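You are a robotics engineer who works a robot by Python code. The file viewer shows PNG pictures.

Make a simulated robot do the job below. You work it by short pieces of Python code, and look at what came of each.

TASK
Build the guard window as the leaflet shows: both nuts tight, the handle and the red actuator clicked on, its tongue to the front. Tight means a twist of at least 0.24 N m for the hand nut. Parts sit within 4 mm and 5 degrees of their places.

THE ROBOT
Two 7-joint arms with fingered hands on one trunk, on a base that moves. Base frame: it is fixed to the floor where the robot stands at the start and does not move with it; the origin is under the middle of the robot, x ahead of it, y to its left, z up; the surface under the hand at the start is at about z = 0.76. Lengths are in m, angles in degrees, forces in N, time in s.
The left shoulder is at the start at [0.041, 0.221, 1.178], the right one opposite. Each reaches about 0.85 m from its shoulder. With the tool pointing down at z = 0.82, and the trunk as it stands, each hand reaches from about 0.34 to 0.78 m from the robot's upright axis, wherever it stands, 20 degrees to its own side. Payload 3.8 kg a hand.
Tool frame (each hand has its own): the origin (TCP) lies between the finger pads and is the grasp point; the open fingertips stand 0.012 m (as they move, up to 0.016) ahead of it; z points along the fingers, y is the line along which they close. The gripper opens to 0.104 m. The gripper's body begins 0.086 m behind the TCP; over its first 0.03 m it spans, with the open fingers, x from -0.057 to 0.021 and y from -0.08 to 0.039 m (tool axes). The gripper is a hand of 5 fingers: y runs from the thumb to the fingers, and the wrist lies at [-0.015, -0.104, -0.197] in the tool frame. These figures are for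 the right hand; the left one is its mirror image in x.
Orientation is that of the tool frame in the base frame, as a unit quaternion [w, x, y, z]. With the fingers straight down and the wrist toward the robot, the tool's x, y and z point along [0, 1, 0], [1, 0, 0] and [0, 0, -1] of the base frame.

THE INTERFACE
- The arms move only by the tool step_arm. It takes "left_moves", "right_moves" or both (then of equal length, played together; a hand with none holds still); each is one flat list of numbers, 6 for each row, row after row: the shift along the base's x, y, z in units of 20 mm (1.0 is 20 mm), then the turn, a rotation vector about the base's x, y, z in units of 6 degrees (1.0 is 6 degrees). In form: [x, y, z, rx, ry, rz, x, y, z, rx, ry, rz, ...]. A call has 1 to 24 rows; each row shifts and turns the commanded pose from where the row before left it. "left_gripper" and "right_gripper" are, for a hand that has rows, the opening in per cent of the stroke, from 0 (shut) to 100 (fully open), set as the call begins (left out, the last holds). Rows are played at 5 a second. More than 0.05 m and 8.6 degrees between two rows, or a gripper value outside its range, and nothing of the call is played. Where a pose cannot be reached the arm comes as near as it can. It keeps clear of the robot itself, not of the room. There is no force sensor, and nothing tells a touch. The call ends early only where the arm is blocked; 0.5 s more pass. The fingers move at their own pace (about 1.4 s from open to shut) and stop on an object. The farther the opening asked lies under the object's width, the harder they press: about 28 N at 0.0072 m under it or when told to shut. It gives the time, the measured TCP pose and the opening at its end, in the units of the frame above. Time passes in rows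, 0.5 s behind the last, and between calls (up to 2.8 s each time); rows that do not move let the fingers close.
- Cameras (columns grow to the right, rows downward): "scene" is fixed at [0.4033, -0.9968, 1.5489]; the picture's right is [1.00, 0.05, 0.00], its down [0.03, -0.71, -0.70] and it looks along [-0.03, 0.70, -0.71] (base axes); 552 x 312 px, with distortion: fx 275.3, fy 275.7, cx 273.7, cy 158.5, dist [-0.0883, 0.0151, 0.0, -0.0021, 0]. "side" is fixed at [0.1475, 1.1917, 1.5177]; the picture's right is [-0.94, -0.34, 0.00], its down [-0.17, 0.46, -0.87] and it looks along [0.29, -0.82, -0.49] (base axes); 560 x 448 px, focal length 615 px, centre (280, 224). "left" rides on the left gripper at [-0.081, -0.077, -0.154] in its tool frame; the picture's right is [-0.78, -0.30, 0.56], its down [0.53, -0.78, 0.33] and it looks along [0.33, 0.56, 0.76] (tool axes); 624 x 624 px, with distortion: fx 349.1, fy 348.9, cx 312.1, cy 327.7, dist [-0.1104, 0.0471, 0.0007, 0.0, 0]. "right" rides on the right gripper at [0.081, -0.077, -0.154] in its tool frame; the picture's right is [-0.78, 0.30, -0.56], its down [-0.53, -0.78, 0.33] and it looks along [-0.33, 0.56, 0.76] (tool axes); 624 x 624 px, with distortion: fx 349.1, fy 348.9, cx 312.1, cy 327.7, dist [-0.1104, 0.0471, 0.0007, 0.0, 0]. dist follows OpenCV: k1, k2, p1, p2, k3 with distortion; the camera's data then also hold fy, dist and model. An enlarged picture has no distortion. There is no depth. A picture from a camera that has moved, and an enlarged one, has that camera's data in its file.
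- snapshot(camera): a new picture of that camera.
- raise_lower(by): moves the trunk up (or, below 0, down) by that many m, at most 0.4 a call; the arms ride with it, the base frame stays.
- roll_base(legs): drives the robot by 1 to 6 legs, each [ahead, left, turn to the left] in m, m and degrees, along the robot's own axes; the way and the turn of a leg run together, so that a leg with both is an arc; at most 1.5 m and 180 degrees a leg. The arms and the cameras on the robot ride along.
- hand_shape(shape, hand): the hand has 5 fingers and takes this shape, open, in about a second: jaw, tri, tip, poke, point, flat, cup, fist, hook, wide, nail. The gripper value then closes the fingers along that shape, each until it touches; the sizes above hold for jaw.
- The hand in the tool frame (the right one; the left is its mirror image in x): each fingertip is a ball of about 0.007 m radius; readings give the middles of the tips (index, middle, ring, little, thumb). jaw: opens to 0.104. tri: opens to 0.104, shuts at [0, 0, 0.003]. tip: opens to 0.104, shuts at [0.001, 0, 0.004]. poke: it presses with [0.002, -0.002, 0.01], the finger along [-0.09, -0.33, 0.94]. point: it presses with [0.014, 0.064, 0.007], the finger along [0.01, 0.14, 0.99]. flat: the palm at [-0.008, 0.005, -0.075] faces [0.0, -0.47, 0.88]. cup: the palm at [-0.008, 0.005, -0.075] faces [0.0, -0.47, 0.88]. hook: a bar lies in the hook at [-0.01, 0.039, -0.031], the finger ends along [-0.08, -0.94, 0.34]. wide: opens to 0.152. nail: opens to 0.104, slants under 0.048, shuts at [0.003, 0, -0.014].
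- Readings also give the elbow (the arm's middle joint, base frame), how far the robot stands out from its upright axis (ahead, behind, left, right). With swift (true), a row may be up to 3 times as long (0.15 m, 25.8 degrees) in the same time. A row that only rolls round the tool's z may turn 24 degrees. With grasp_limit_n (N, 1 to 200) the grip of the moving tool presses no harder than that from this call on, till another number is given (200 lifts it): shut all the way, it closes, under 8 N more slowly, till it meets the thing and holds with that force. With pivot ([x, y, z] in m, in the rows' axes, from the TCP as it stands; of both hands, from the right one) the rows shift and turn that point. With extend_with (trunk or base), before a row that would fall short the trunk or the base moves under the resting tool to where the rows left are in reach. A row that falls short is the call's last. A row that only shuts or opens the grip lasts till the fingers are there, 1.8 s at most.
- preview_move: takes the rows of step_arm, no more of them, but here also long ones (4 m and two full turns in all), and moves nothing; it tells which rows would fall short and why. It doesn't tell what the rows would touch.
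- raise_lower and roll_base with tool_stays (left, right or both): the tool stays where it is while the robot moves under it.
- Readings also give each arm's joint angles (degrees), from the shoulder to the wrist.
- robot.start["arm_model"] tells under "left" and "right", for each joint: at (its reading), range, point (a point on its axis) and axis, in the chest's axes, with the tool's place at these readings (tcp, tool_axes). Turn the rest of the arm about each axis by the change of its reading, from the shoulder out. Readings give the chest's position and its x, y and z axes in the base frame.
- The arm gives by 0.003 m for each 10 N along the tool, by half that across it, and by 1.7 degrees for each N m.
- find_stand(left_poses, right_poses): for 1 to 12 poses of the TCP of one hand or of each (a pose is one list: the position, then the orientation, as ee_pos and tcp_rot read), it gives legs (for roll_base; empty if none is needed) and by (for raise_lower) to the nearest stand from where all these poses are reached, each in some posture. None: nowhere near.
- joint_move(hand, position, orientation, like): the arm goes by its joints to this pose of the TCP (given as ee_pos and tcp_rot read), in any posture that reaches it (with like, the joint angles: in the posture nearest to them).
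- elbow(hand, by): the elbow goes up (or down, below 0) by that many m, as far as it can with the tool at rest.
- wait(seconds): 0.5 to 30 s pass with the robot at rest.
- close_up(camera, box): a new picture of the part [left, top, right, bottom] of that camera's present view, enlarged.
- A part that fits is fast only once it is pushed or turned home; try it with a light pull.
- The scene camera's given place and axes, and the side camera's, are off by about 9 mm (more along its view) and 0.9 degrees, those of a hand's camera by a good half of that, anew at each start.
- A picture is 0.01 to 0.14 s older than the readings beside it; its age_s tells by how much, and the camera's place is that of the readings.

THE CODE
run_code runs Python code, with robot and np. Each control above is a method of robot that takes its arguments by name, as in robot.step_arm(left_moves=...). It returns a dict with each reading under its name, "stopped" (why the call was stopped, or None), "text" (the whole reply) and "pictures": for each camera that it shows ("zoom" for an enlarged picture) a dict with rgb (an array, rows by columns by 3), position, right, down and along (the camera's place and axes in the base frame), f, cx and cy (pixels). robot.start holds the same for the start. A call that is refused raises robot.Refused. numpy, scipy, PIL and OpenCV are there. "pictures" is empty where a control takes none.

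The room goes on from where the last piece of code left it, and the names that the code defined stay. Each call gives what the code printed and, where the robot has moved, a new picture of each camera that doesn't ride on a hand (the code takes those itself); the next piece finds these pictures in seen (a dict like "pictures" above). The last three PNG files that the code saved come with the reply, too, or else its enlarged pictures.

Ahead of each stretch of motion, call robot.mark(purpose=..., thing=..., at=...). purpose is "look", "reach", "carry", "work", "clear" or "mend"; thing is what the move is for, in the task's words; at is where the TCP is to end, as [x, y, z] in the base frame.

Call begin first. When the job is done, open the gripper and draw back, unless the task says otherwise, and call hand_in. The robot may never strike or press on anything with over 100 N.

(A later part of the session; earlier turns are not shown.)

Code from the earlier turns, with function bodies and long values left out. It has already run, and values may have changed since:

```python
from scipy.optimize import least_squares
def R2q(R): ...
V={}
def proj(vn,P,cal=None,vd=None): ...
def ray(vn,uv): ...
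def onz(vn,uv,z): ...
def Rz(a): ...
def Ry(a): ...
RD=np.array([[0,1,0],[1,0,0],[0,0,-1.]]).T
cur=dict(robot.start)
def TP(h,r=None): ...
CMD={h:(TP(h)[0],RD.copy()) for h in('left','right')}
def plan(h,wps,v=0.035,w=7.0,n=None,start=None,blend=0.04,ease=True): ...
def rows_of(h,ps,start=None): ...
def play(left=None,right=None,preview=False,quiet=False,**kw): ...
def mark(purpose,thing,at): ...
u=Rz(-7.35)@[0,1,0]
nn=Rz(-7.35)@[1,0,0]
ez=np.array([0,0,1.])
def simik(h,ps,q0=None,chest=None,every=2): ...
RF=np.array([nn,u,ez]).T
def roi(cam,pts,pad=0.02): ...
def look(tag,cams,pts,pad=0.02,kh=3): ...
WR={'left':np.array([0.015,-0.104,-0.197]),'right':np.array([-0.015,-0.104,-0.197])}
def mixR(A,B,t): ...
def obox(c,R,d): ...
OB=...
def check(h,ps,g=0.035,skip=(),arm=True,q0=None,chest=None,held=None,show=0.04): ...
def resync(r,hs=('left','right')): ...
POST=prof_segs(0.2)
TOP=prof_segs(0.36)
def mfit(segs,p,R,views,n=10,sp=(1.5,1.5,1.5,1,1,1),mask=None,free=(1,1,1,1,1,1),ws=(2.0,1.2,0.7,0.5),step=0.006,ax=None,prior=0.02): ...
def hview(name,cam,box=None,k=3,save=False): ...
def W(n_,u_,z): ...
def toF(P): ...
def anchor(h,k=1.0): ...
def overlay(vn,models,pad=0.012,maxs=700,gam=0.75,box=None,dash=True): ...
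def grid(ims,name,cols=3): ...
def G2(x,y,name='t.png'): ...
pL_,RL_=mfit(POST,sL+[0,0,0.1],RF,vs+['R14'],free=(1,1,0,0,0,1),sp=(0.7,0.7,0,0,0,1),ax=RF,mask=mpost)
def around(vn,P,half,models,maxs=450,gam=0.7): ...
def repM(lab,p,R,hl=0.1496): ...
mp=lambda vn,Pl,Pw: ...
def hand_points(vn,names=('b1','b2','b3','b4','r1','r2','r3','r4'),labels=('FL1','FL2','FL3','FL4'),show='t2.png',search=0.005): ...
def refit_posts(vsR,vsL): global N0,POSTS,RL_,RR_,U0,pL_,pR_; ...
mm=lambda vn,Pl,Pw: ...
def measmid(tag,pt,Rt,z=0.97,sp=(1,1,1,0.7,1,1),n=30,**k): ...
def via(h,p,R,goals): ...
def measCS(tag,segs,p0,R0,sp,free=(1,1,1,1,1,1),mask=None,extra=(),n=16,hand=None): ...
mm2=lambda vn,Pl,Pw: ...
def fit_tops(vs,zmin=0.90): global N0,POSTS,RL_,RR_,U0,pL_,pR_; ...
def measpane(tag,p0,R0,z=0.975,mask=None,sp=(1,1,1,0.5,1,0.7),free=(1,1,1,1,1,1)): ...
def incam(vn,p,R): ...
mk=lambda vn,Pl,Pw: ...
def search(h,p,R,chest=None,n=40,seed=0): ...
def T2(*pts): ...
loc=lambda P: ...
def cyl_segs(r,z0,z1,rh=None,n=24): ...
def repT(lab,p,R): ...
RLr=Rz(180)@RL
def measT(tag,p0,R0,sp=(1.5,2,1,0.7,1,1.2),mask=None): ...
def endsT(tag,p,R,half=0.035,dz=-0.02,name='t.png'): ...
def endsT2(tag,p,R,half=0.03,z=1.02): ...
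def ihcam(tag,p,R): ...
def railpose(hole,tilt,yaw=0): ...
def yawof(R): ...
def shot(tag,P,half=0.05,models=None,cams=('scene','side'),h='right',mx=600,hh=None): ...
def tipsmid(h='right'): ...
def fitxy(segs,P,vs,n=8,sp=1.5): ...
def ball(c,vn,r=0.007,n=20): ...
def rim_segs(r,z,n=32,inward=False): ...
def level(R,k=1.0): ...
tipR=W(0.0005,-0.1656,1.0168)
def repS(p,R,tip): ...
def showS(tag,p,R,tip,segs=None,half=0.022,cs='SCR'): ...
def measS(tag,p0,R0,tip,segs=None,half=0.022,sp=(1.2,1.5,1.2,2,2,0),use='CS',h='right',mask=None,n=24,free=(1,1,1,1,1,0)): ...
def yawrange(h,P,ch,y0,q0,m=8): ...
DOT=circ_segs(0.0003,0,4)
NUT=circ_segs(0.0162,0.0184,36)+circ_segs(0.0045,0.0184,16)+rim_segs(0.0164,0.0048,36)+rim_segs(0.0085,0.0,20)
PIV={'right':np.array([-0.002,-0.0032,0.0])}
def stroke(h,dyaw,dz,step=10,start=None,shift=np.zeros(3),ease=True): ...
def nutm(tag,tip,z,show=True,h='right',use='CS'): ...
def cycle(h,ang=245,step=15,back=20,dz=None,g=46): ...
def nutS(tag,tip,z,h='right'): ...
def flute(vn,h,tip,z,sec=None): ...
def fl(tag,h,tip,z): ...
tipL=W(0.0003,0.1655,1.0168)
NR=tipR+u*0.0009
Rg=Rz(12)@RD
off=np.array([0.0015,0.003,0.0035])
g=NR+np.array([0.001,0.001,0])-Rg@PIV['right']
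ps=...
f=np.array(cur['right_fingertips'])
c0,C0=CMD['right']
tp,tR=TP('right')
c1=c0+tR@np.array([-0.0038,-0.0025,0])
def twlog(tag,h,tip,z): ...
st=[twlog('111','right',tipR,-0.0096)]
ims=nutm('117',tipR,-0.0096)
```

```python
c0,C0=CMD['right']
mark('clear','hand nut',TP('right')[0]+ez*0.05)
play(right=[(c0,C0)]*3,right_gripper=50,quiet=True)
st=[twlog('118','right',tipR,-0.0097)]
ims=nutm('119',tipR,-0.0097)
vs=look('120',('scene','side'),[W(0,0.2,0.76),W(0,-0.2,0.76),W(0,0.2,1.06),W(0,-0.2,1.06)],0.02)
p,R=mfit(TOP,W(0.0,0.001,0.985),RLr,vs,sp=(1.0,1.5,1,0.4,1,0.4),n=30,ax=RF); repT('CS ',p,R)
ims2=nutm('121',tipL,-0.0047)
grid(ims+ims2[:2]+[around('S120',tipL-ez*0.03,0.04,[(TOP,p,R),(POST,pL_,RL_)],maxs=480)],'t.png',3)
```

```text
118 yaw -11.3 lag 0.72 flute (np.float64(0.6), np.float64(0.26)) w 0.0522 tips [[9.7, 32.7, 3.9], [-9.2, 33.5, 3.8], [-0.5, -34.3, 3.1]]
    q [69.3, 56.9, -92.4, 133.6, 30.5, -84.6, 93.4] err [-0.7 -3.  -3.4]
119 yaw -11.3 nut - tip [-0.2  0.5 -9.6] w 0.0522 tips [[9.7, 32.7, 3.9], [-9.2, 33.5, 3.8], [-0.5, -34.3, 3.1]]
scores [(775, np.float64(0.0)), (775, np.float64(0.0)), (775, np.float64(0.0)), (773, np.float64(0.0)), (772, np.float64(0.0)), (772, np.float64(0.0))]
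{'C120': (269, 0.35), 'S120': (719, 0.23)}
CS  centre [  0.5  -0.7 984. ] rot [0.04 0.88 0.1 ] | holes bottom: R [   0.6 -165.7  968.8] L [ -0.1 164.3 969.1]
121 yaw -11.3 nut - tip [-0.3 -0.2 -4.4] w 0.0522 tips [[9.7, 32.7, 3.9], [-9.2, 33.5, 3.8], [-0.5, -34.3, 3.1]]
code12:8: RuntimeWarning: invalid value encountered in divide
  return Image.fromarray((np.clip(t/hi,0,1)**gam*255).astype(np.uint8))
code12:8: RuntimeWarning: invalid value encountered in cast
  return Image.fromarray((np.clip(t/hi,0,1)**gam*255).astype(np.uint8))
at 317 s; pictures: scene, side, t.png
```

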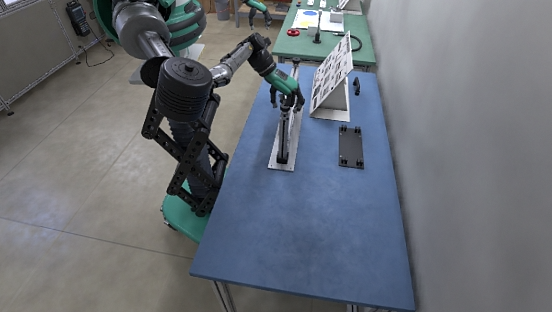

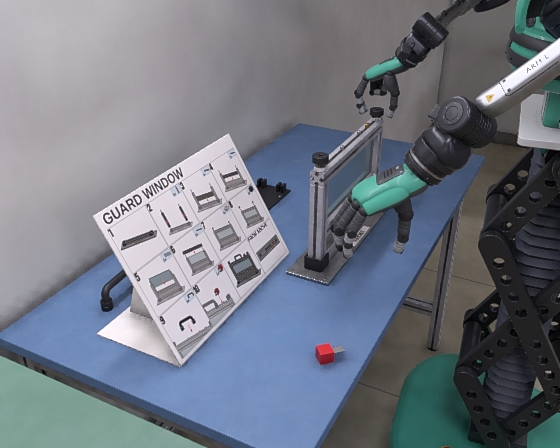

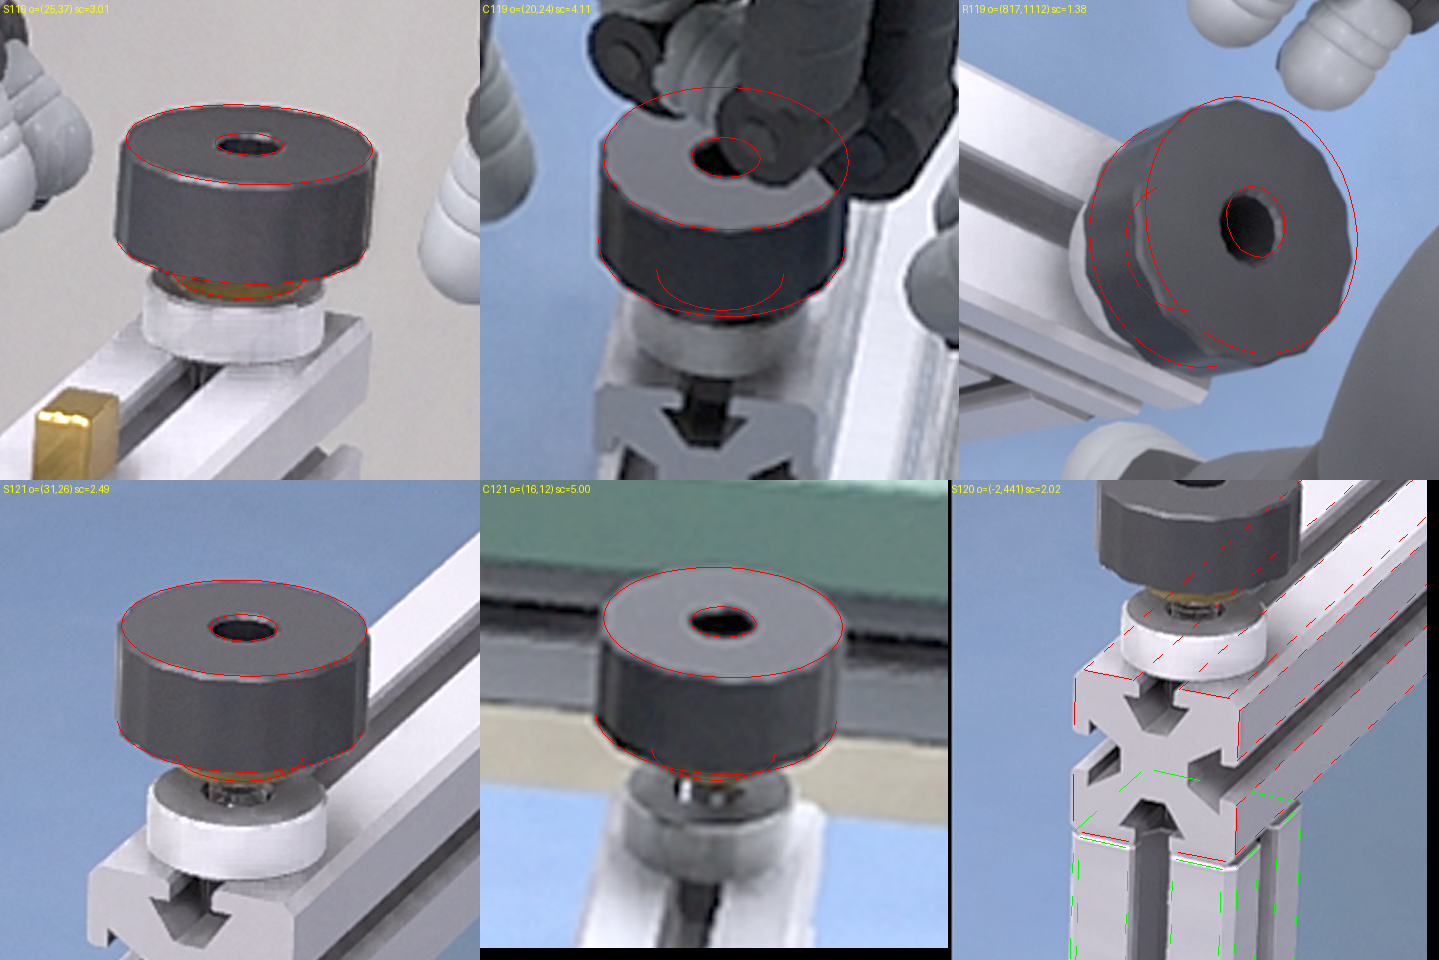

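```python
HP=np.array([0.815,0.34,0.785])
hview('Sh','side',roi('side',[HP+[0,0.07,0.04],HP+[0,-0.07,-0.03]],0.03),k=6); hview('Ch','scene',roi('scene',[HP+[0,0.07,0.04],HP+[0,-0.07,-0.03]],0.03),k=6)
hview('Sw','side',[0,100,320,448],k=3); hview('Cw','scene',[280,20,400,130],k=6)
def raw(vn,maxs=800,gam=0.6): return overlay(vn,[(DOT,HP,np.eye(3))],box=[0,0]+list(V[vn]['rgb'].shape[1::-1]),maxs=maxs,gam=gam)
grid([raw('Sh'),raw('Ch'),raw('Sw',900,0.8),raw('Cw',800,0.8)],'t.png',2)
print(cur['stands out'],cur['robot x, y, heading'])
```

```text
[0.448, 0.362, 0.566, 0.508] [0.0462, -0.0793, 0.0]
at 317 s; pictures: t.png
```

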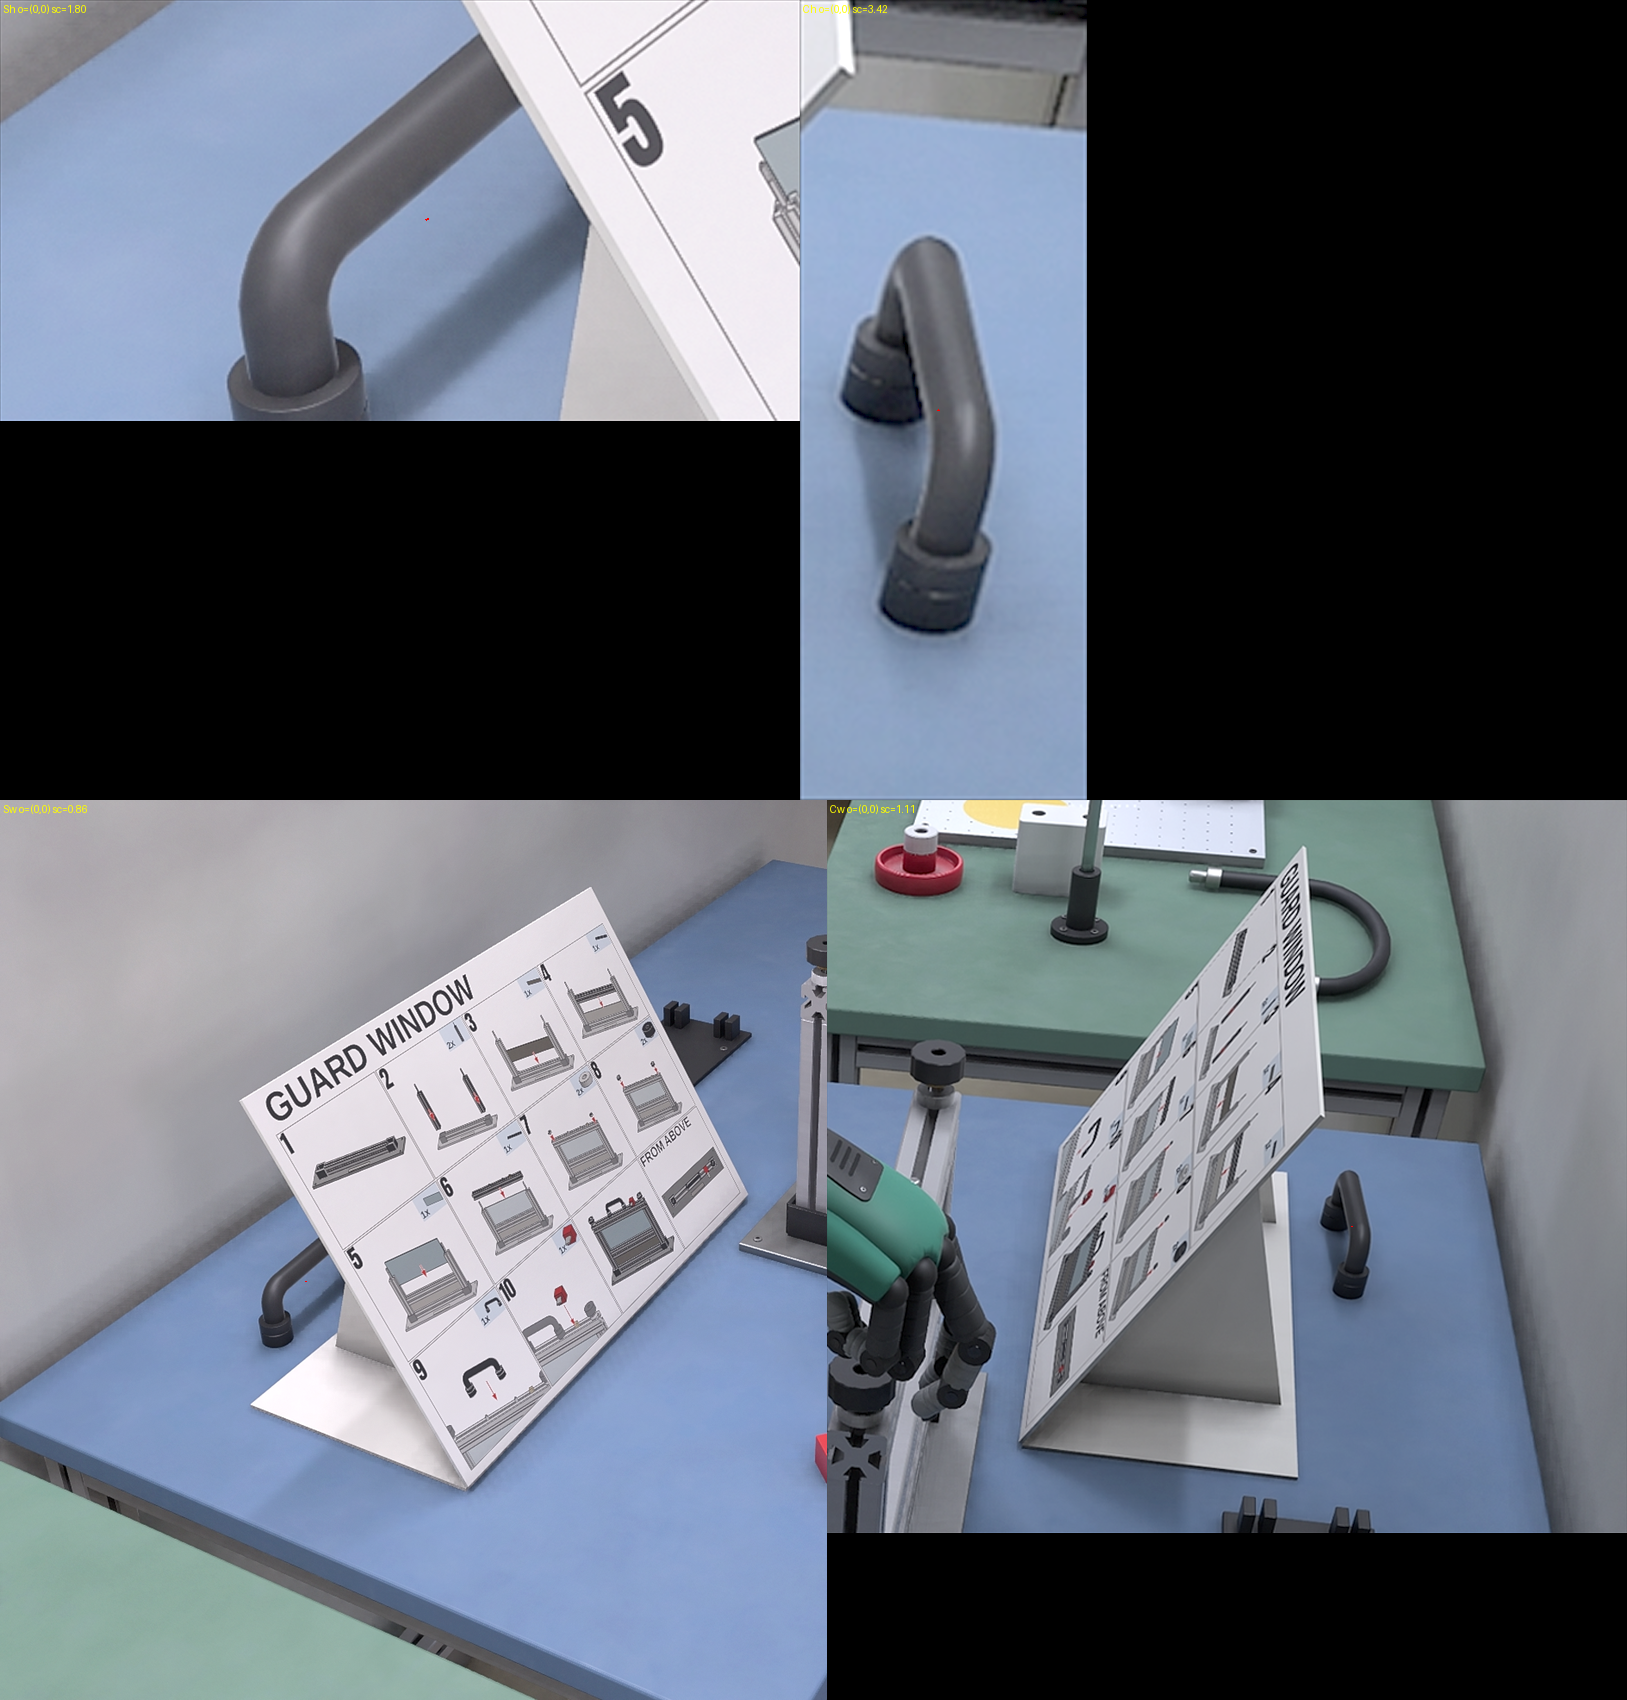

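```python
hview('Sb','side',[340,120,560,448],k=3); hview('Cb','scene',[110,40,300,312],k=4); hview('Sl','side',[0,300,340,448],k=3)
grid([raw('Sb',1000,0.6),raw('Cb',1000,0.6),raw('Sl',1000,0.5)],'t.png',2)
print(robot.find_stand(left_poses=[[0.815,0.34,0.806]+list(map(float,R2q(Rz(-2.3)@Ry(28)@RD)))])['text'])
print((Ry(28)@RD)@WR['left'])
```

```text
legs: [[0.15, 0.3, 0.0], [0.0, 0.0, -15.0]]
by: -0.3
[0.0007 0.015  0.2228]
at 317 s; pictures: scene, side, t.png
```

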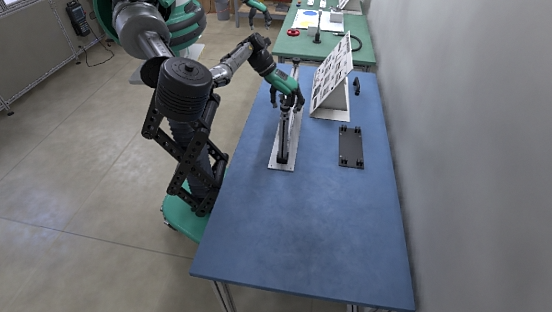

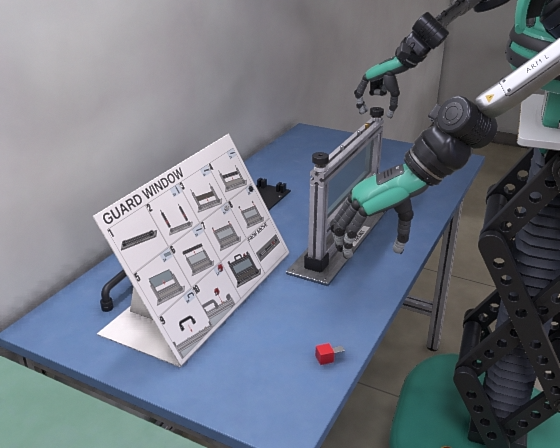

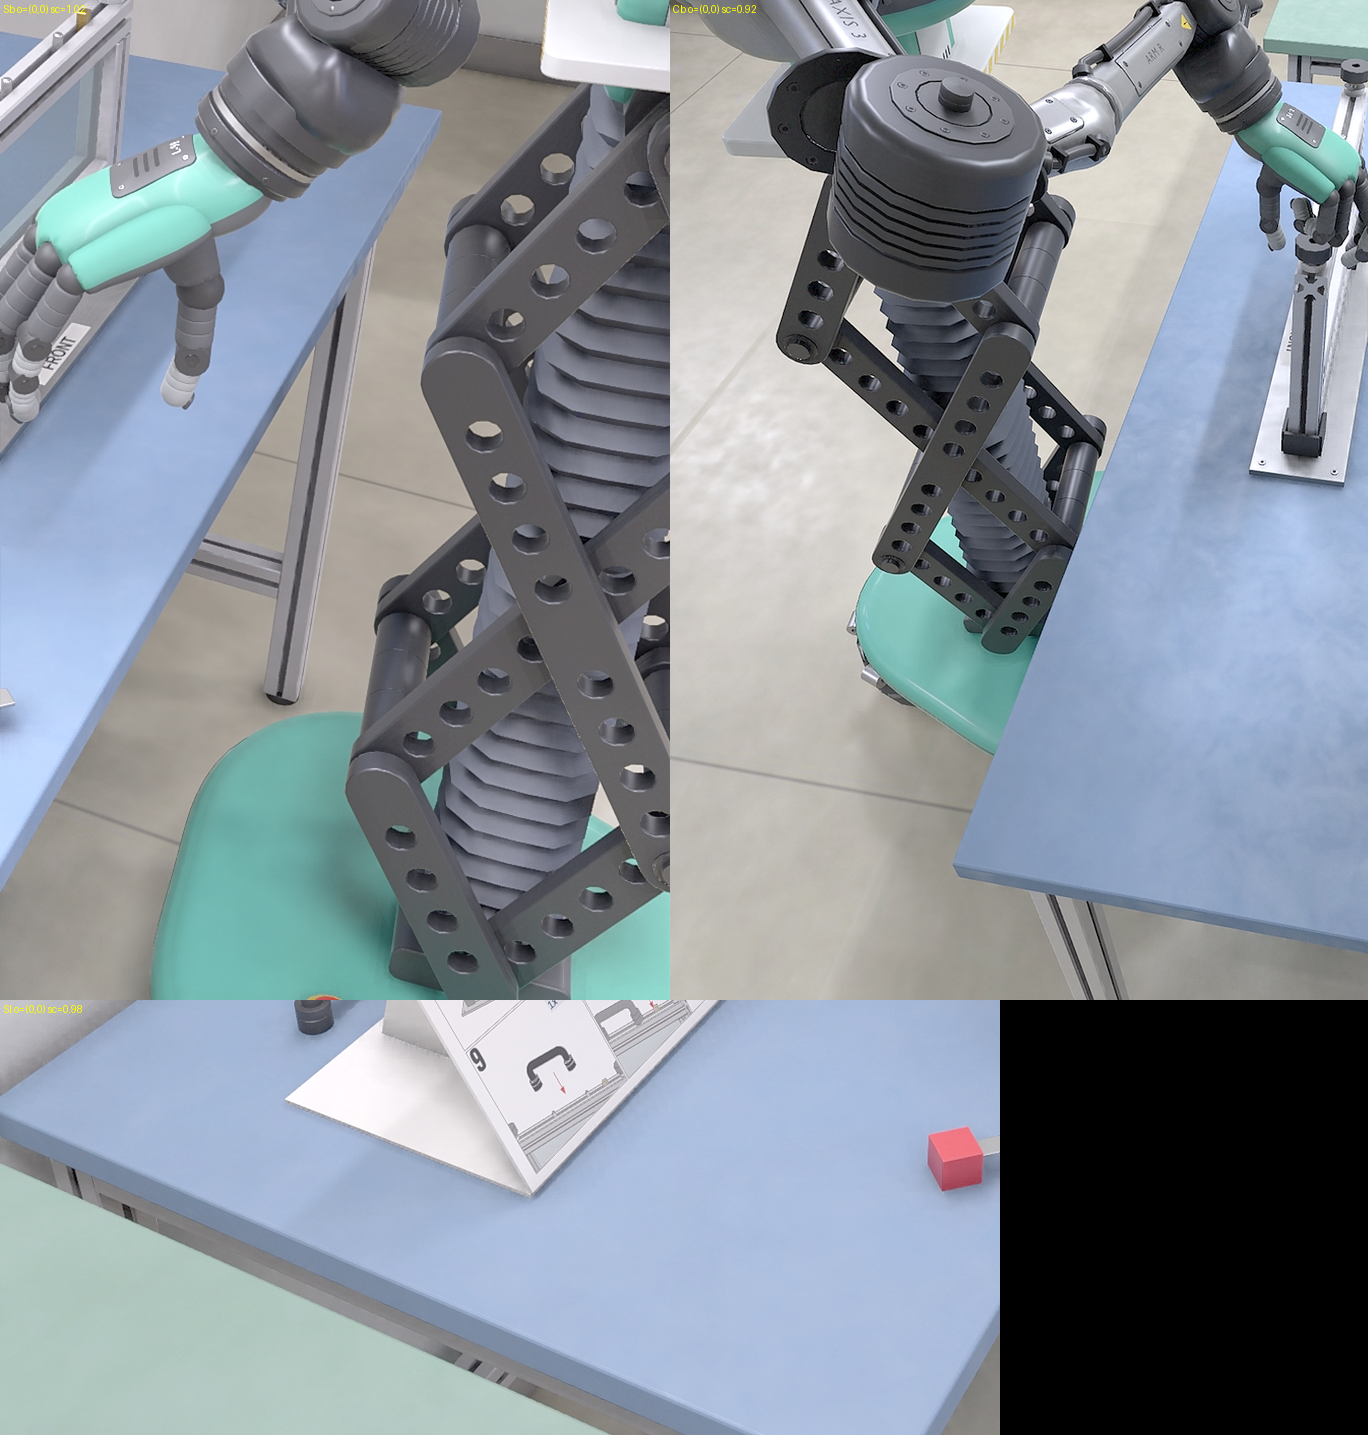

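```python
bx,by_=0.0462,-0.0793
def sym(sxy,cxy):
    a=G2(*sxy); b=G2(*cxy)
    f=lambda x:np.concatenate([proj(a[0],np.array([bx+x[0],by_+x[1],x[2]]))-a[1],proj(b[0],np.array([bx+x[0],by_-x[1],x[2]]))-b[1]])
    s=least_squares(f,[0.1,0.1,0.7]); print('x,w,z',s.x.round(3),s.fun.round(1)); return s.x
j1=sym((457,372),(1008,352)); j2=sym((382,790),(1052,572))
def ony(vn,uv,y):
    p,d=ray(vn,uv); return p+d*(y-p[1])/d[1]
print('rear upper',ony(*G2(797,345),by_-j1[1]-0.01)-[bx,by_,0],'rear lower',ony(*G2(890,563),by_-j1[1]-0.01)-[bx,by_,0])
print('plate front-left',ony(*G2(542,70),by_+0.13)-[bx,by_,0])
print('leg foot',onz(*G2(283,697),0.0),toF(onz(*G2(283,697),0.0)))
for z in (0.15,0.2,0.25):
    print(z,[ (onz(*G2(*a),z)-[bx,by_,0])[:2].round(3).tolist() for a in ((152,980),(195,810),(250,735),(330,712),(857,610),(880,685),(990,752))])
print('table corners',toF(onz(*G2(441,110),0.7607)),toF(onz(*G2(954,863),0.7607)),toF(onz(*G2(940,1432),0.7607)),toF(onz(*G2(2,1113),0.7607)))
print('leaflet top corners',toF(np.array([0.694,0.047,1.025])),toF(np.array([0.749,0.466,1.026])),'handle',toF(HP), 'base',toF(np.array([bx,by_,0])))
```

```text
x,w,z [0.077 0.136 0.874] [-1.3  1.2 -1.5 -2. ]
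x,w,z [0.071 0.145 0.517] [-1.   0.7 -1.3 -1.3]
rear upper [-0.1309 -0.1462  0.8792] rear lower [-0.1304 -0.1462  0.5204]
plate front-left [0.0615 0.13   1.0867]
leg foot [ 0.2266 -0.6422  0.    ] [-0.1434 -0.6056  0.    ]
0.15 [[0.23, 0.05], [0.232, -0.177], [0.197, -0.308], [0.122, -0.374], [-0.334, 0.026], [-0.254, -0.108], [-0.059, -0.209]]
0.2 [[0.225, 0.095], [0.227, -0.124], [0.194, -0.25], [0.122, -0.314], [-0.309, -0.007], [-0.232, -0.136], [-0.044, -0.233]]
0.25 [[0.22, 0.14], [0.223, -0.071], [0.19, -0.192], [0.121, -0.253], [-0.284, -0.039], [-0.21, -0.164], [-0.028, -0.258]]
table corners [-0.1988 -0.6471  0.7607] [-0.1973 -0.6491  0.7607] [-0.2066  0.6039  0.7607] [0.4234 0.651  0.7607]
leaflet top corners [0.2326 0.1375 1.025 ] [0.2339 0.5601 1.026 ] handle [0.3153 0.4435 0.785 ] base [-0.3939 -0.0702  0.    ]
at 317 s; pictures: none, as the robot has not moved
```

```python
OB['nutL']=obox(tipL+ez*(0.0),RF,(0.034,0.034,0.029))
NL=tipL.copy()
PIV['left']=np.array([0.003,-0.002,0])
YL=35; Rg=Rz(YL)@RD
c0,C0=CMD['right']
pr=plan('right',[(c0+ez*0.045,C0,0.03),(np.array([0.33,-0.40,1.04]),C0,0.08),(np.array([0.25,-0.52,0.95]),Rz(-15)@RD)],v=0.035)
offL=CMD['left'][0]-TP('left')[0]; print(offL)
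g=NL-Rg@PIV['left']; g[2]=1.0255
cl,Cl=CMD['left']
pl=plan('left',[(np.array([0.40,0.27,1.095]),mixR(Cl,Rg,0.6),0.08),(g+offL+ez*0.06,Rg,0.03),(g+offL+ez*0.032,Rg)],v=0.033)
check('right',pr,g=0.05,show=0.05); q=check('left',pl,g=0.047,show=0.06)
turn=[(g+offL+Rg@PIV['left']-Rz(y)@RD@PIV['left'],Rz(y)@RD) for y in np.arange(YL,-211,-24.5)]
check('left',turn,g=0.047,q0=q,show=0.08); simik('left',turn,q0=q,every=2)
print(robot.preview_move(left_moves=rows_of('left',pl[1::2]+turn))['text'])
play(right=pr,preview=True)
```

```text
[-0.0039 -0.0007  0.0017]
clear: {'top': (36, 0, 'hand24'), 'studR': (40, 0, 'hand24'), 'nutR': (25, 0, 'hand24')} | q_end [ 37. 120. -98. 135. -18. -25. 115.] min margin 0 err 29.0
clear: {'studL': (47, 13, 'hand0'), 'top': (43, 13, 'hand24'), 'nutL': (25, 13, 'hand0')} | q_end [  54.   51.  -67.  126.   31. -105.   97.] min margin 1 err 0.0
clear: {'postL': (51, 8, 'hand24'), 'studL': (29, 8, 'hand24'), 'pane': (40, 5, 'hand0'), 'top': (6, 5, 'hand0'), 'nutL': (11, 8, 'hand24')} | q_end [  80.   32.  -93.   81.   96. -115. -158.] min margin 0 err 0.0
0 [0.467 0.102 1.027] [  52.   50.  -69.  124.   28. -102.   98.] err 0.0 elbow [0.226 0.35  1.211] wrist [0.372 0.055 1.224]
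2 [0.464 0.1   1.027] [ 53.  68. -71. 128.  41. -61.  53.] err 0.0 elbow [0.171 0.403 1.26 ] wrist [0.367 0.14  1.224]
4 [0.461 0.101 1.027] [ 59.  69. -73. 114.  90. -48. -26.] err 0.0 elbow [0.174 0.405 1.273] wrist [0.427 0.2   1.224]
6 [0.46  0.103 1.027] [ 63.  55. -72.  93. 111. -79. -81.] err 0.0 elbow [0.232 0.365 1.254] wrist [0.513 0.194 1.224]
8 [0.46  0.106 1.027] [  70.   39.  -77.   79.  106. -106. -119.] err 0.0 elbow [0.289 0.305 1.253] wrist [0.564 0.126 1.224]
10 [0.463 0.107 1.027] [  80.   32.  -93.   81.   96. -115. -158.] err 0.0 elbow [0.317 0.271 1.285] wrist [0.546 0.042 1.224]
every row is in reach
left fingertips at the last pose, as now bent (base frame): [[0.439, 0.13, 1.022], [0.432, 0.115, 1.022], [0.423, 0.101, 1.026], [0.413, 0.089, 1.038], [0.5, 0.088, 1.024]]
13 rows; right hand would fall short: row 4, 5, 6, 7, 8, 9, 10, 11, 12, 13 (row 4: joint 4 at its end (1 is at the shoulder); short by 0.024 m and 0.0 degrees; another posture of the arm reaches the last pose; with extend_with the robot looks for a place from which the rows are in reach)
right fingertips at the last pose, as now bent (base frame): [[0.284, -0.522, 0.942], [0.279, -0.54, 0.942], [0.237, -0.545, 1.001], [0.233, -0.556, 1.008], [0.216, -0.514, 0.943]]
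at 317 s; pictures: scene, side
```

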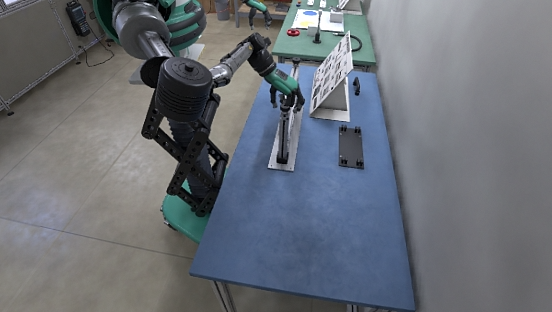

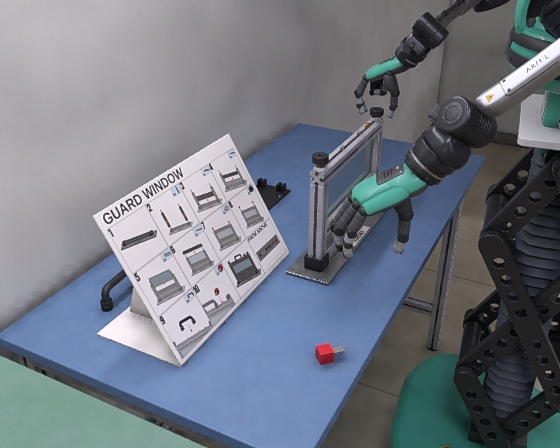

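```python
pr=plan('right',[(c0+ez*0.045,C0,0.03),(np.array([0.43,-0.42,1.03]),C0,0.08),(np.array([0.30,-0.55,0.93]),Rz(-15)@RD)],v=0.035)
check('right',pr,g=0.05,show=0.05)
txt=robot.preview_move(right_moves=rows_of('right',pr))['text']; print(txt)
if 'every row' in txt:
    r=robot.hand_shape(shape='tri',hand='left'); resync(r,('left',))
    mark('reach','hand nut',g)
    play(left=pl+[pl[-1]],right=pr,left_gripper=46)
    ims=nutm('122',tipL,-0.0044,h='left')
    tp,tR=TP('left'); f=np.array(cur['left_fingertips'])
    grid([around(vn,tipL+ez*0.02,0.05,[(NUT,NL-ez*0.0044,np.eye(3))]+[ball(tp+tR@f[i],vn) for i in (0,1,4)],maxs=600) for vn in ('S122','C122','L122')],'t.png',3)
```

```text
clear: {'top': (36, 0, 'hand24'), 'studR': (40, 0, 'hand24'), 'nutR': (25, 0, 'hand24')} | q_end [  64.  114. -113.  124.   13.  -23.   81.] min margin 6 err 0.0
every row is in reach
right fingertips at the last pose, as now bent (base frame): [[0.334, -0.553, 0.922], [0.329, -0.57, 0.922], [0.287, -0.575, 0.981], [0.283, -0.586, 0.988], [0.267, -0.545, 0.923]]
t 321.3 15 rows
left [0.4711 0.1013 1.0576] err mm [ 4.5 -1.  -1.6] deg [-0.5   0.78 -0.03] w 0.046 elbow [0.2319, 0.3446, 1.2143] q [52.7, 49.6, -64.1, 124.7, 31.4, -105.1, 94.7]
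right [ 0.2975 -0.5535  0.9257] err mm [-2.5 -3.5 -4.3] deg [-0.16  0.02  0.87] w 0.0522 elbow [-0.0346, -0.5818, 1.3598] q [66.2, 113.9, -114.8, 123.7, 13.4, -22.0, 78.2]
122 yaw 35.0 nut - tip [-0.4 -0.2 -4.4] w 0.046 tips [[-9.1, 30.8, 3.7], [8.9, 30.8, 3.5], [-0.1, -31.9, 3.1]]
at 321 s; pictures: scene, side, t.png
```

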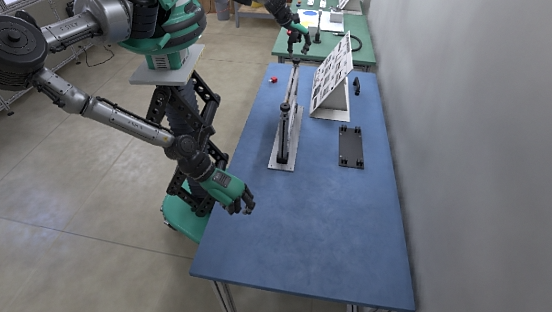

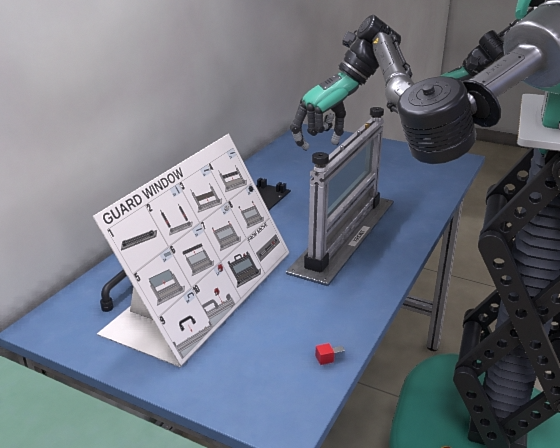

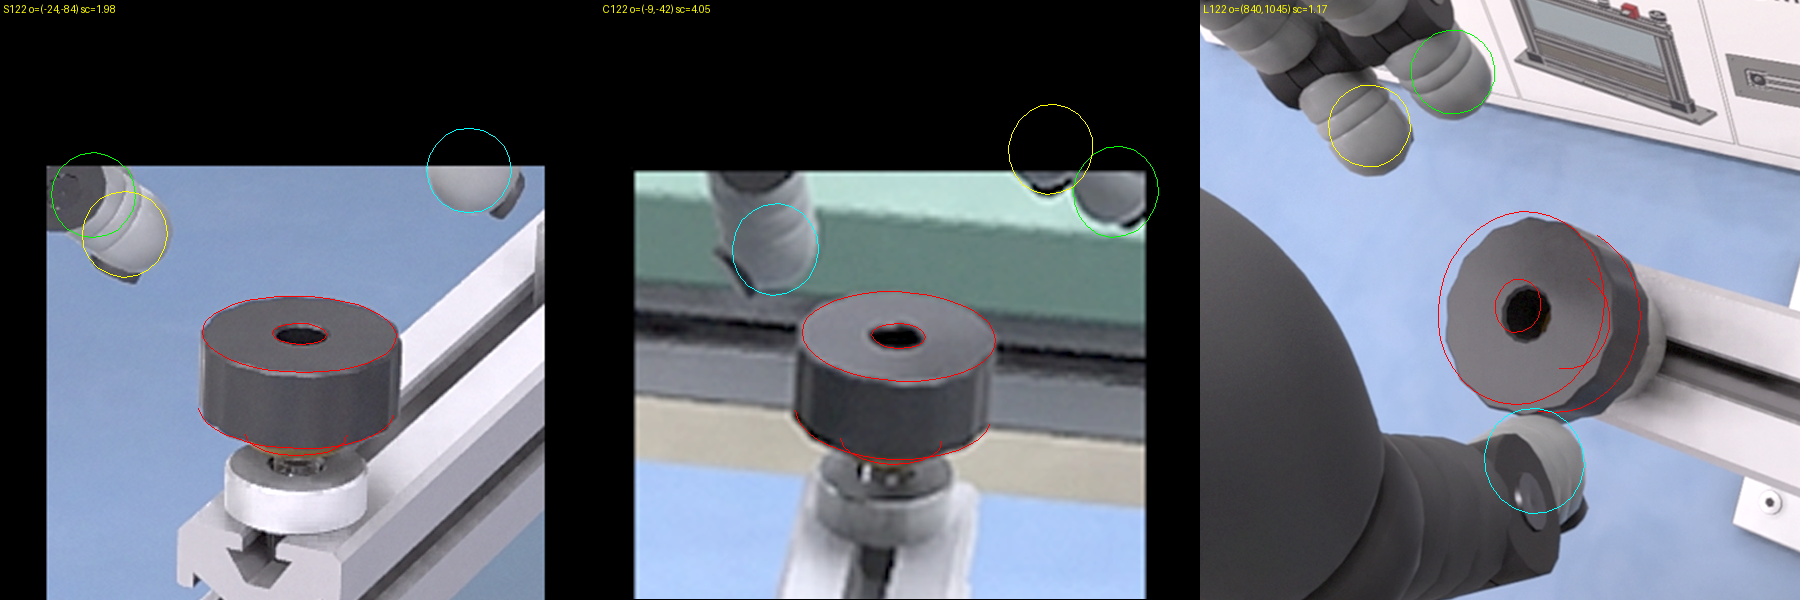

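```python
anchor('left',0.85)
NL=tipL+nn*(-0.0003)+u*(-0.0001)
PIV['left']=np.array([0.0025,-0.002,0])
tp,tR=TP('left'); c0,C0=CMD['left']
g=NL-Rg@PIV['left']+np.array([0.0004,-0.0002,0]); g[2]=1.0258
g=g+(c0-tp)
ps=plan('left',[(g,Rg)],v=0.012); ps+=[ps[-1]]
play(left=ps)
mark('work','hand nut',g)
c=CMD['left']; play(left=[c]*4,left_gripper=0,quiet=True)
ims=nutm('123',tipL,-0.0044,h='left')
c=CMD['left']; c=(c[0]-ez*0.0008,c[1])
play(left=stroke('left',-240,-0.0008,step=13,start=c))
ims+=nutm('124',tipL,-0.0052,h='left'); grid(ims,'t.png',3)
```

```text
t 322.3 5 rows
left [0.4705 0.1033 1.0265] err mm [ 0.8 -0.   0.5] deg [-0.   -0.   -0.03] w 0.046 elbow [0.2234, 0.3483, 1.2044] q [49.5, 49.8, -66.6, 123.4, 26.7, -101.6, 96.0]
123 yaw 35.0 nut - tip [-0.6 -0.4 -4.4] w 0.0254 tips [[-8.9, 16.2, 4.2], [8.5, 18.6, 3.6], [-0.3, -24.2, 2.6]]
t 329.1 20 rows
left [0.4674 0.1075 1.0251] err mm [1.6 0.1 0.7] deg [0.29 0.18 0.25] w 0.0224 elbow [0.3201, 0.2643, 1.304] q [85.5, 30.8, -101.3, 78.3, 103.1, -109.9, -155.8]
124 yaw 155.3 nut - tip [-0.7 -0.3 -5.2] w 0.0224 tips [[-8.5, 15.2, 4.2], [8.5, 18.6, 3.6], [1.2, -23.7, 3.2]]
at 329 s; pictures: scene, side, t.png
```

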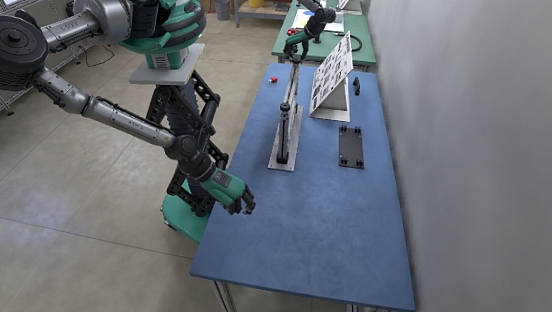

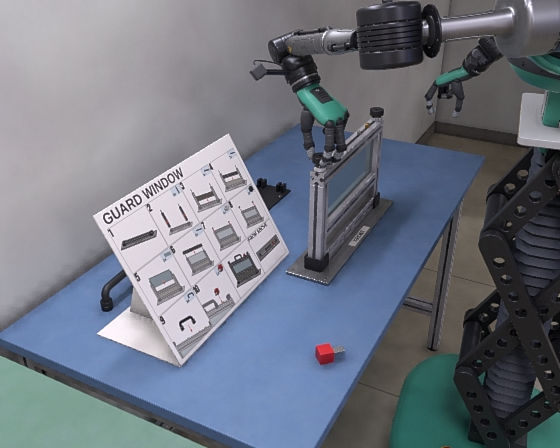

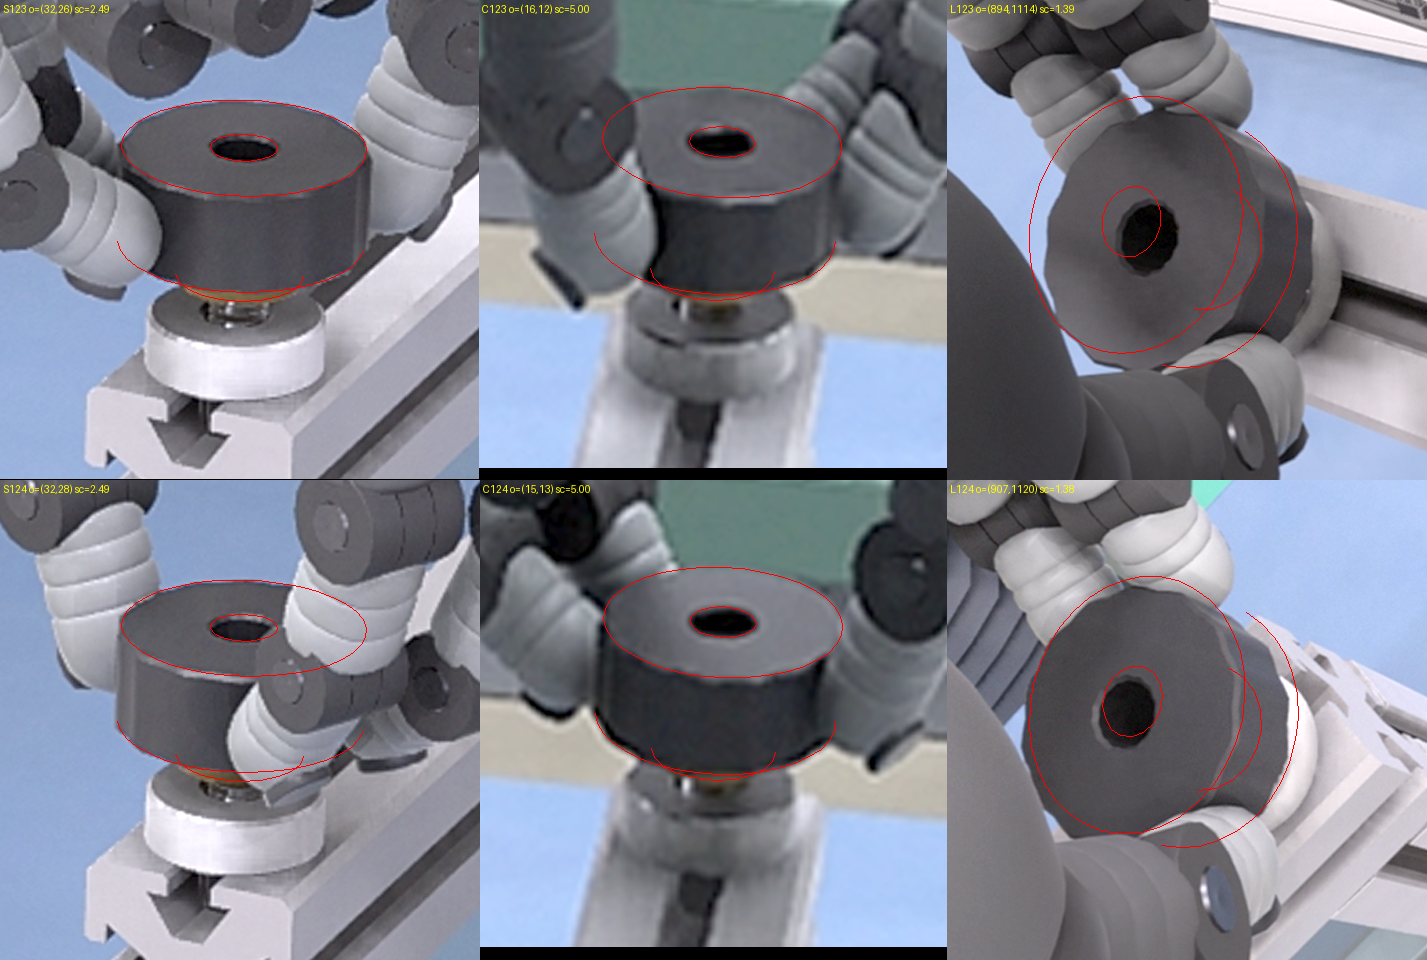

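```python
ims=[]; z=-0.0052
for i in range(5):
    r=cycle('left',ang=225); z-=0.00078
    ims+=nutm('12%d'%(i+5),tipL,z,h='left')[:1]
    tips=cur['left_fingertips']
    if r['stopped'] or cur['left_gripper_width']<0.016 or tips[4][2]<0.001: print('check!'); break
grid(ims,'t.png',3)
```

```text
t 339.3 19 rows
left [0.4657 0.1067 1.0241] err mm [-0.1 -0.7  0.4] deg [ 0.04  0.16 -0.32] w 0.0201 elbow [0.3219, 0.2652, 1.3112] q [86.4, 30.5, -103.0, 78.1, 104.0, -108.9, -156.7]
125 yaw 154.7 nut - tip [-0.6  0.2 -6. ] w 0.0201 tips [[-9.8, 15.7, 4.5], [9.3, 16.8, 3.7], [1.8, -23.5, 3.3]]
t 349.1 19 rows
left [0.4666 0.1084 1.0227] err mm [ 0.8  1.  -0.2] deg [-0.06  0.1  -0.07] w 0.0219 elbow [0.3218, 0.2636, 1.3075] q [86.7, 30.6, -103.3, 78.2, 104.3, -108.6, -156.7]
126 yaw 154.9 nut - tip [-1.  -0.7 -6.8] w 0.0219 tips [[-6.6, 16.3, 4.5], [10.3, 18.5, 3.0], [1.6, -22.3, 3.1]]
t 358.7 19 rows
left [0.4675 0.107  1.0228] err mm [ 1.7 -0.4  0.7] deg [ 0.    0.   -0.07] w 0.021 elbow [0.3233, 0.2667, 1.3028] q [85.2, 30.8, -101.2, 78.1, 102.9, -109.7, -156.3]
127 yaw 154.9 nut - tip [-0.7  0.2 -7.5] w 0.021 tips [[-9.6, 16.3, 4.1], [8.8, 18.1, 4.1], [1.5, -22.8, 3.2]]
t 368.5 19 rows
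left [0.4668 0.1077 1.0194] err mm [ 1.   0.3 -1.9] deg [-0.1  -0.06  0.09] w 0.0216 elbow [0.3207, 0.2641, 1.303] q [85.5, 30.7, -102.0, 78.1, 103.3, -109.1, -156.2]
128 yaw 155.1 nut - tip [-2.4 -2.  -8.2] w 0.0216 tips [[-9.9, 15.5, 2.8], [9.5, 17.7, 2.9], [-0.8, -20.1, 2.7]]
t 377.9 19 rows
left [0.4649 0.1061 1.02  ] err mm [-0.9 -1.3 -0.5] deg [-0.13 -0.22 -0.07] w 0.0191 elbow [0.3212, 0.2652, 1.3046] q [85.4, 30.9, -101.7, 78.7, 103.0, -109.1, -156.2]
129 yaw 154.9 nut - tip [-1.5  0.3 -9.1] w 0.0191 tips [[-9.6, 16.5, 3.2], [8.7, 17.7, 3.4], [0.2, -22.4, 2.6]]
at 378 s; pictures: scene, side, t.png
```

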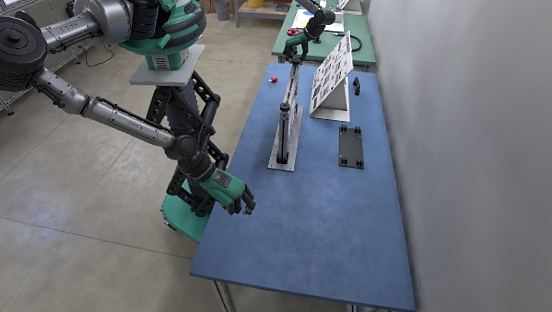

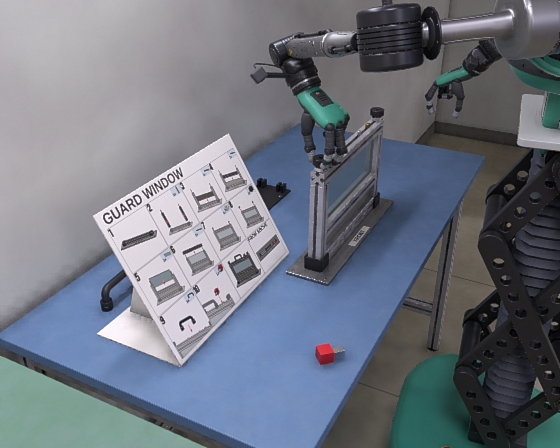

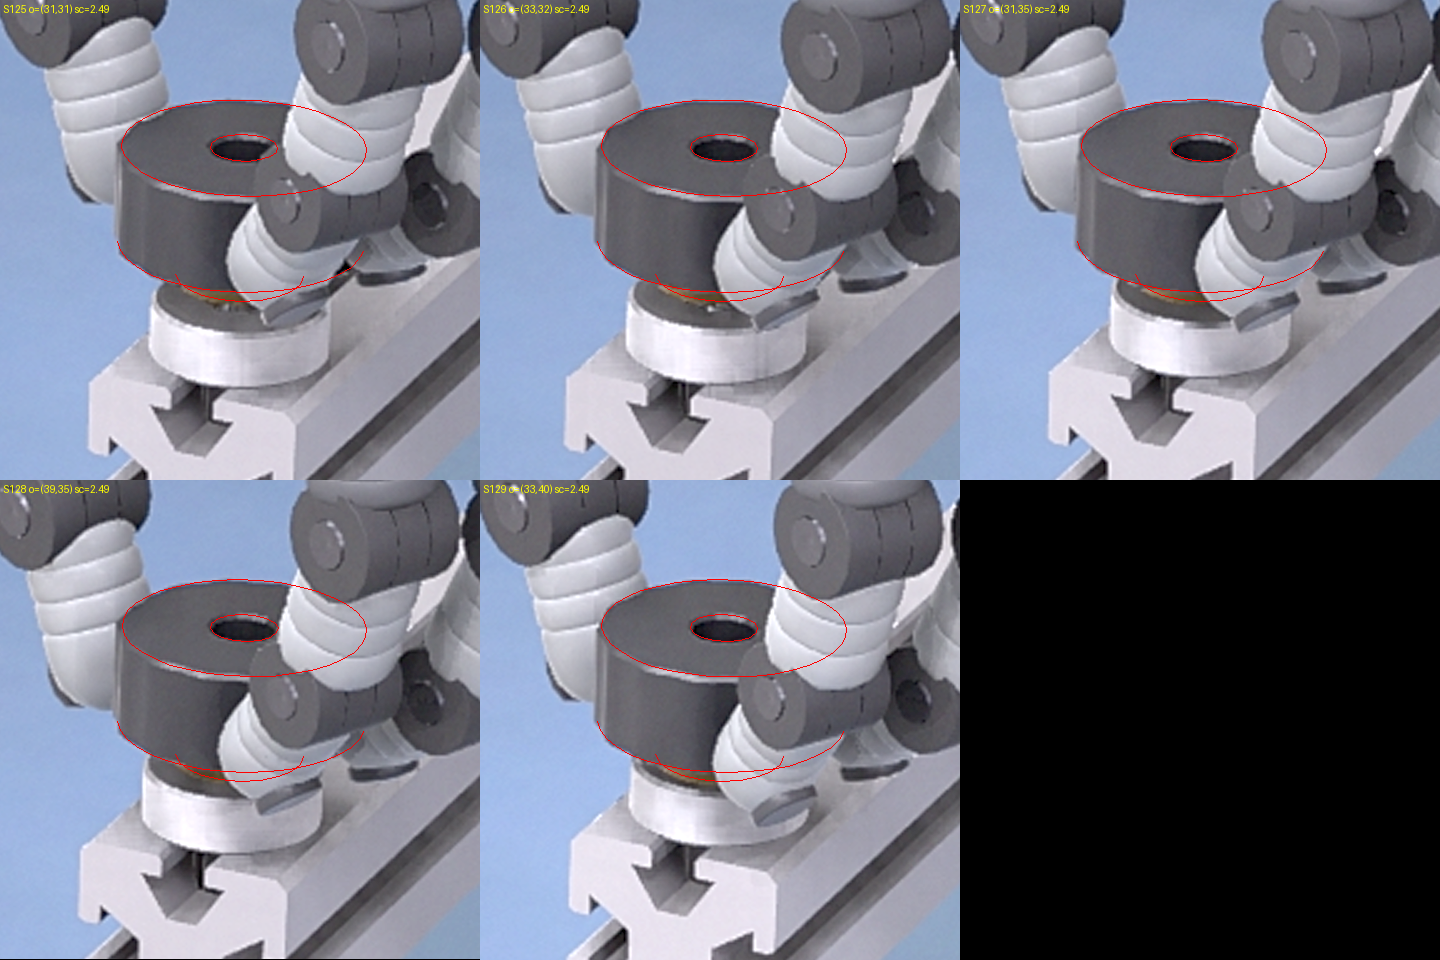

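```python
c=CMD['left']; play(left=[c,c]+stroke('left',235,-0.0003,step=20),left_gripper=46,quiet=True)
ims=nutm('130',tipL,-0.0091,h='left'); st=[twlog('130f','left',tipL,-0.0091)]
tp,tR=TP('left'); print('nut in tool',(tR.T@(NL-tp)*1e3).round(1))
c0,C0=CMD['left']; c1=c0+tR@np.array([0.0008,0,0]); PIV['left']=np.array([0.0017,-0.002,0])
play(left=[(c1,C0)]*3+stroke('left',-90,-0.0003,step=13,start=(c1,C0)),left_gripper=0,quiet=True)
st.append(twlog('131','left',tipL,-0.0094))
ims+=nutm('131s',tipL,-0.0094,h='left')
grid(ims,'t.png',3); grid(st,'f.png',1)
```

```text
130 yaw 30.3 nut - tip [ 0.2 -0.3 -9.3] w 0.0479 tips [[-8.6, 31.0, 3.8], [8.5, 31.1, 3.6], [-0.3, -32.5, 2.8]]
130f yaw 30.3 lag 0.25 flute (np.float64(-11.8), np.float64(0.3)) w 0.0479 tips [[-8.6, 31.0, 3.8], [8.5, 31.1, 3.6], [-0.3, -32.5, 2.8]]
    q [69.1, 54.5, -88.5, 124.3, 34.1, -91.4, 102.6] err [ 1.  -0.1 -0.9]
nut in tool [ 3.  -2.6  2.5]
131 yaw -59.6 lag 0.38 flute (np.float64(-2.1), np.float64(0.26)) w 0.0197 tips [[-9.3, 16.3, 4.2], [9.3, 16.9, 3.4], [-4.0, -22.1, 3.0]]
    q [79.1, 69.7, -96.3, 113.5, 92.7, -40.5, -21.7] err [ 0.4 -0.2 -1.9]
131s yaw -59.6 nut - tip [-1.9 -0.7 -9.2] w 0.0197 tips [[-9.3, 16.3, 4.2], [9.3, 16.9, 3.4], [-4.0, -22.1, 3.0]]
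at 386 s; pictures: scene, side, t.png, f.png
```

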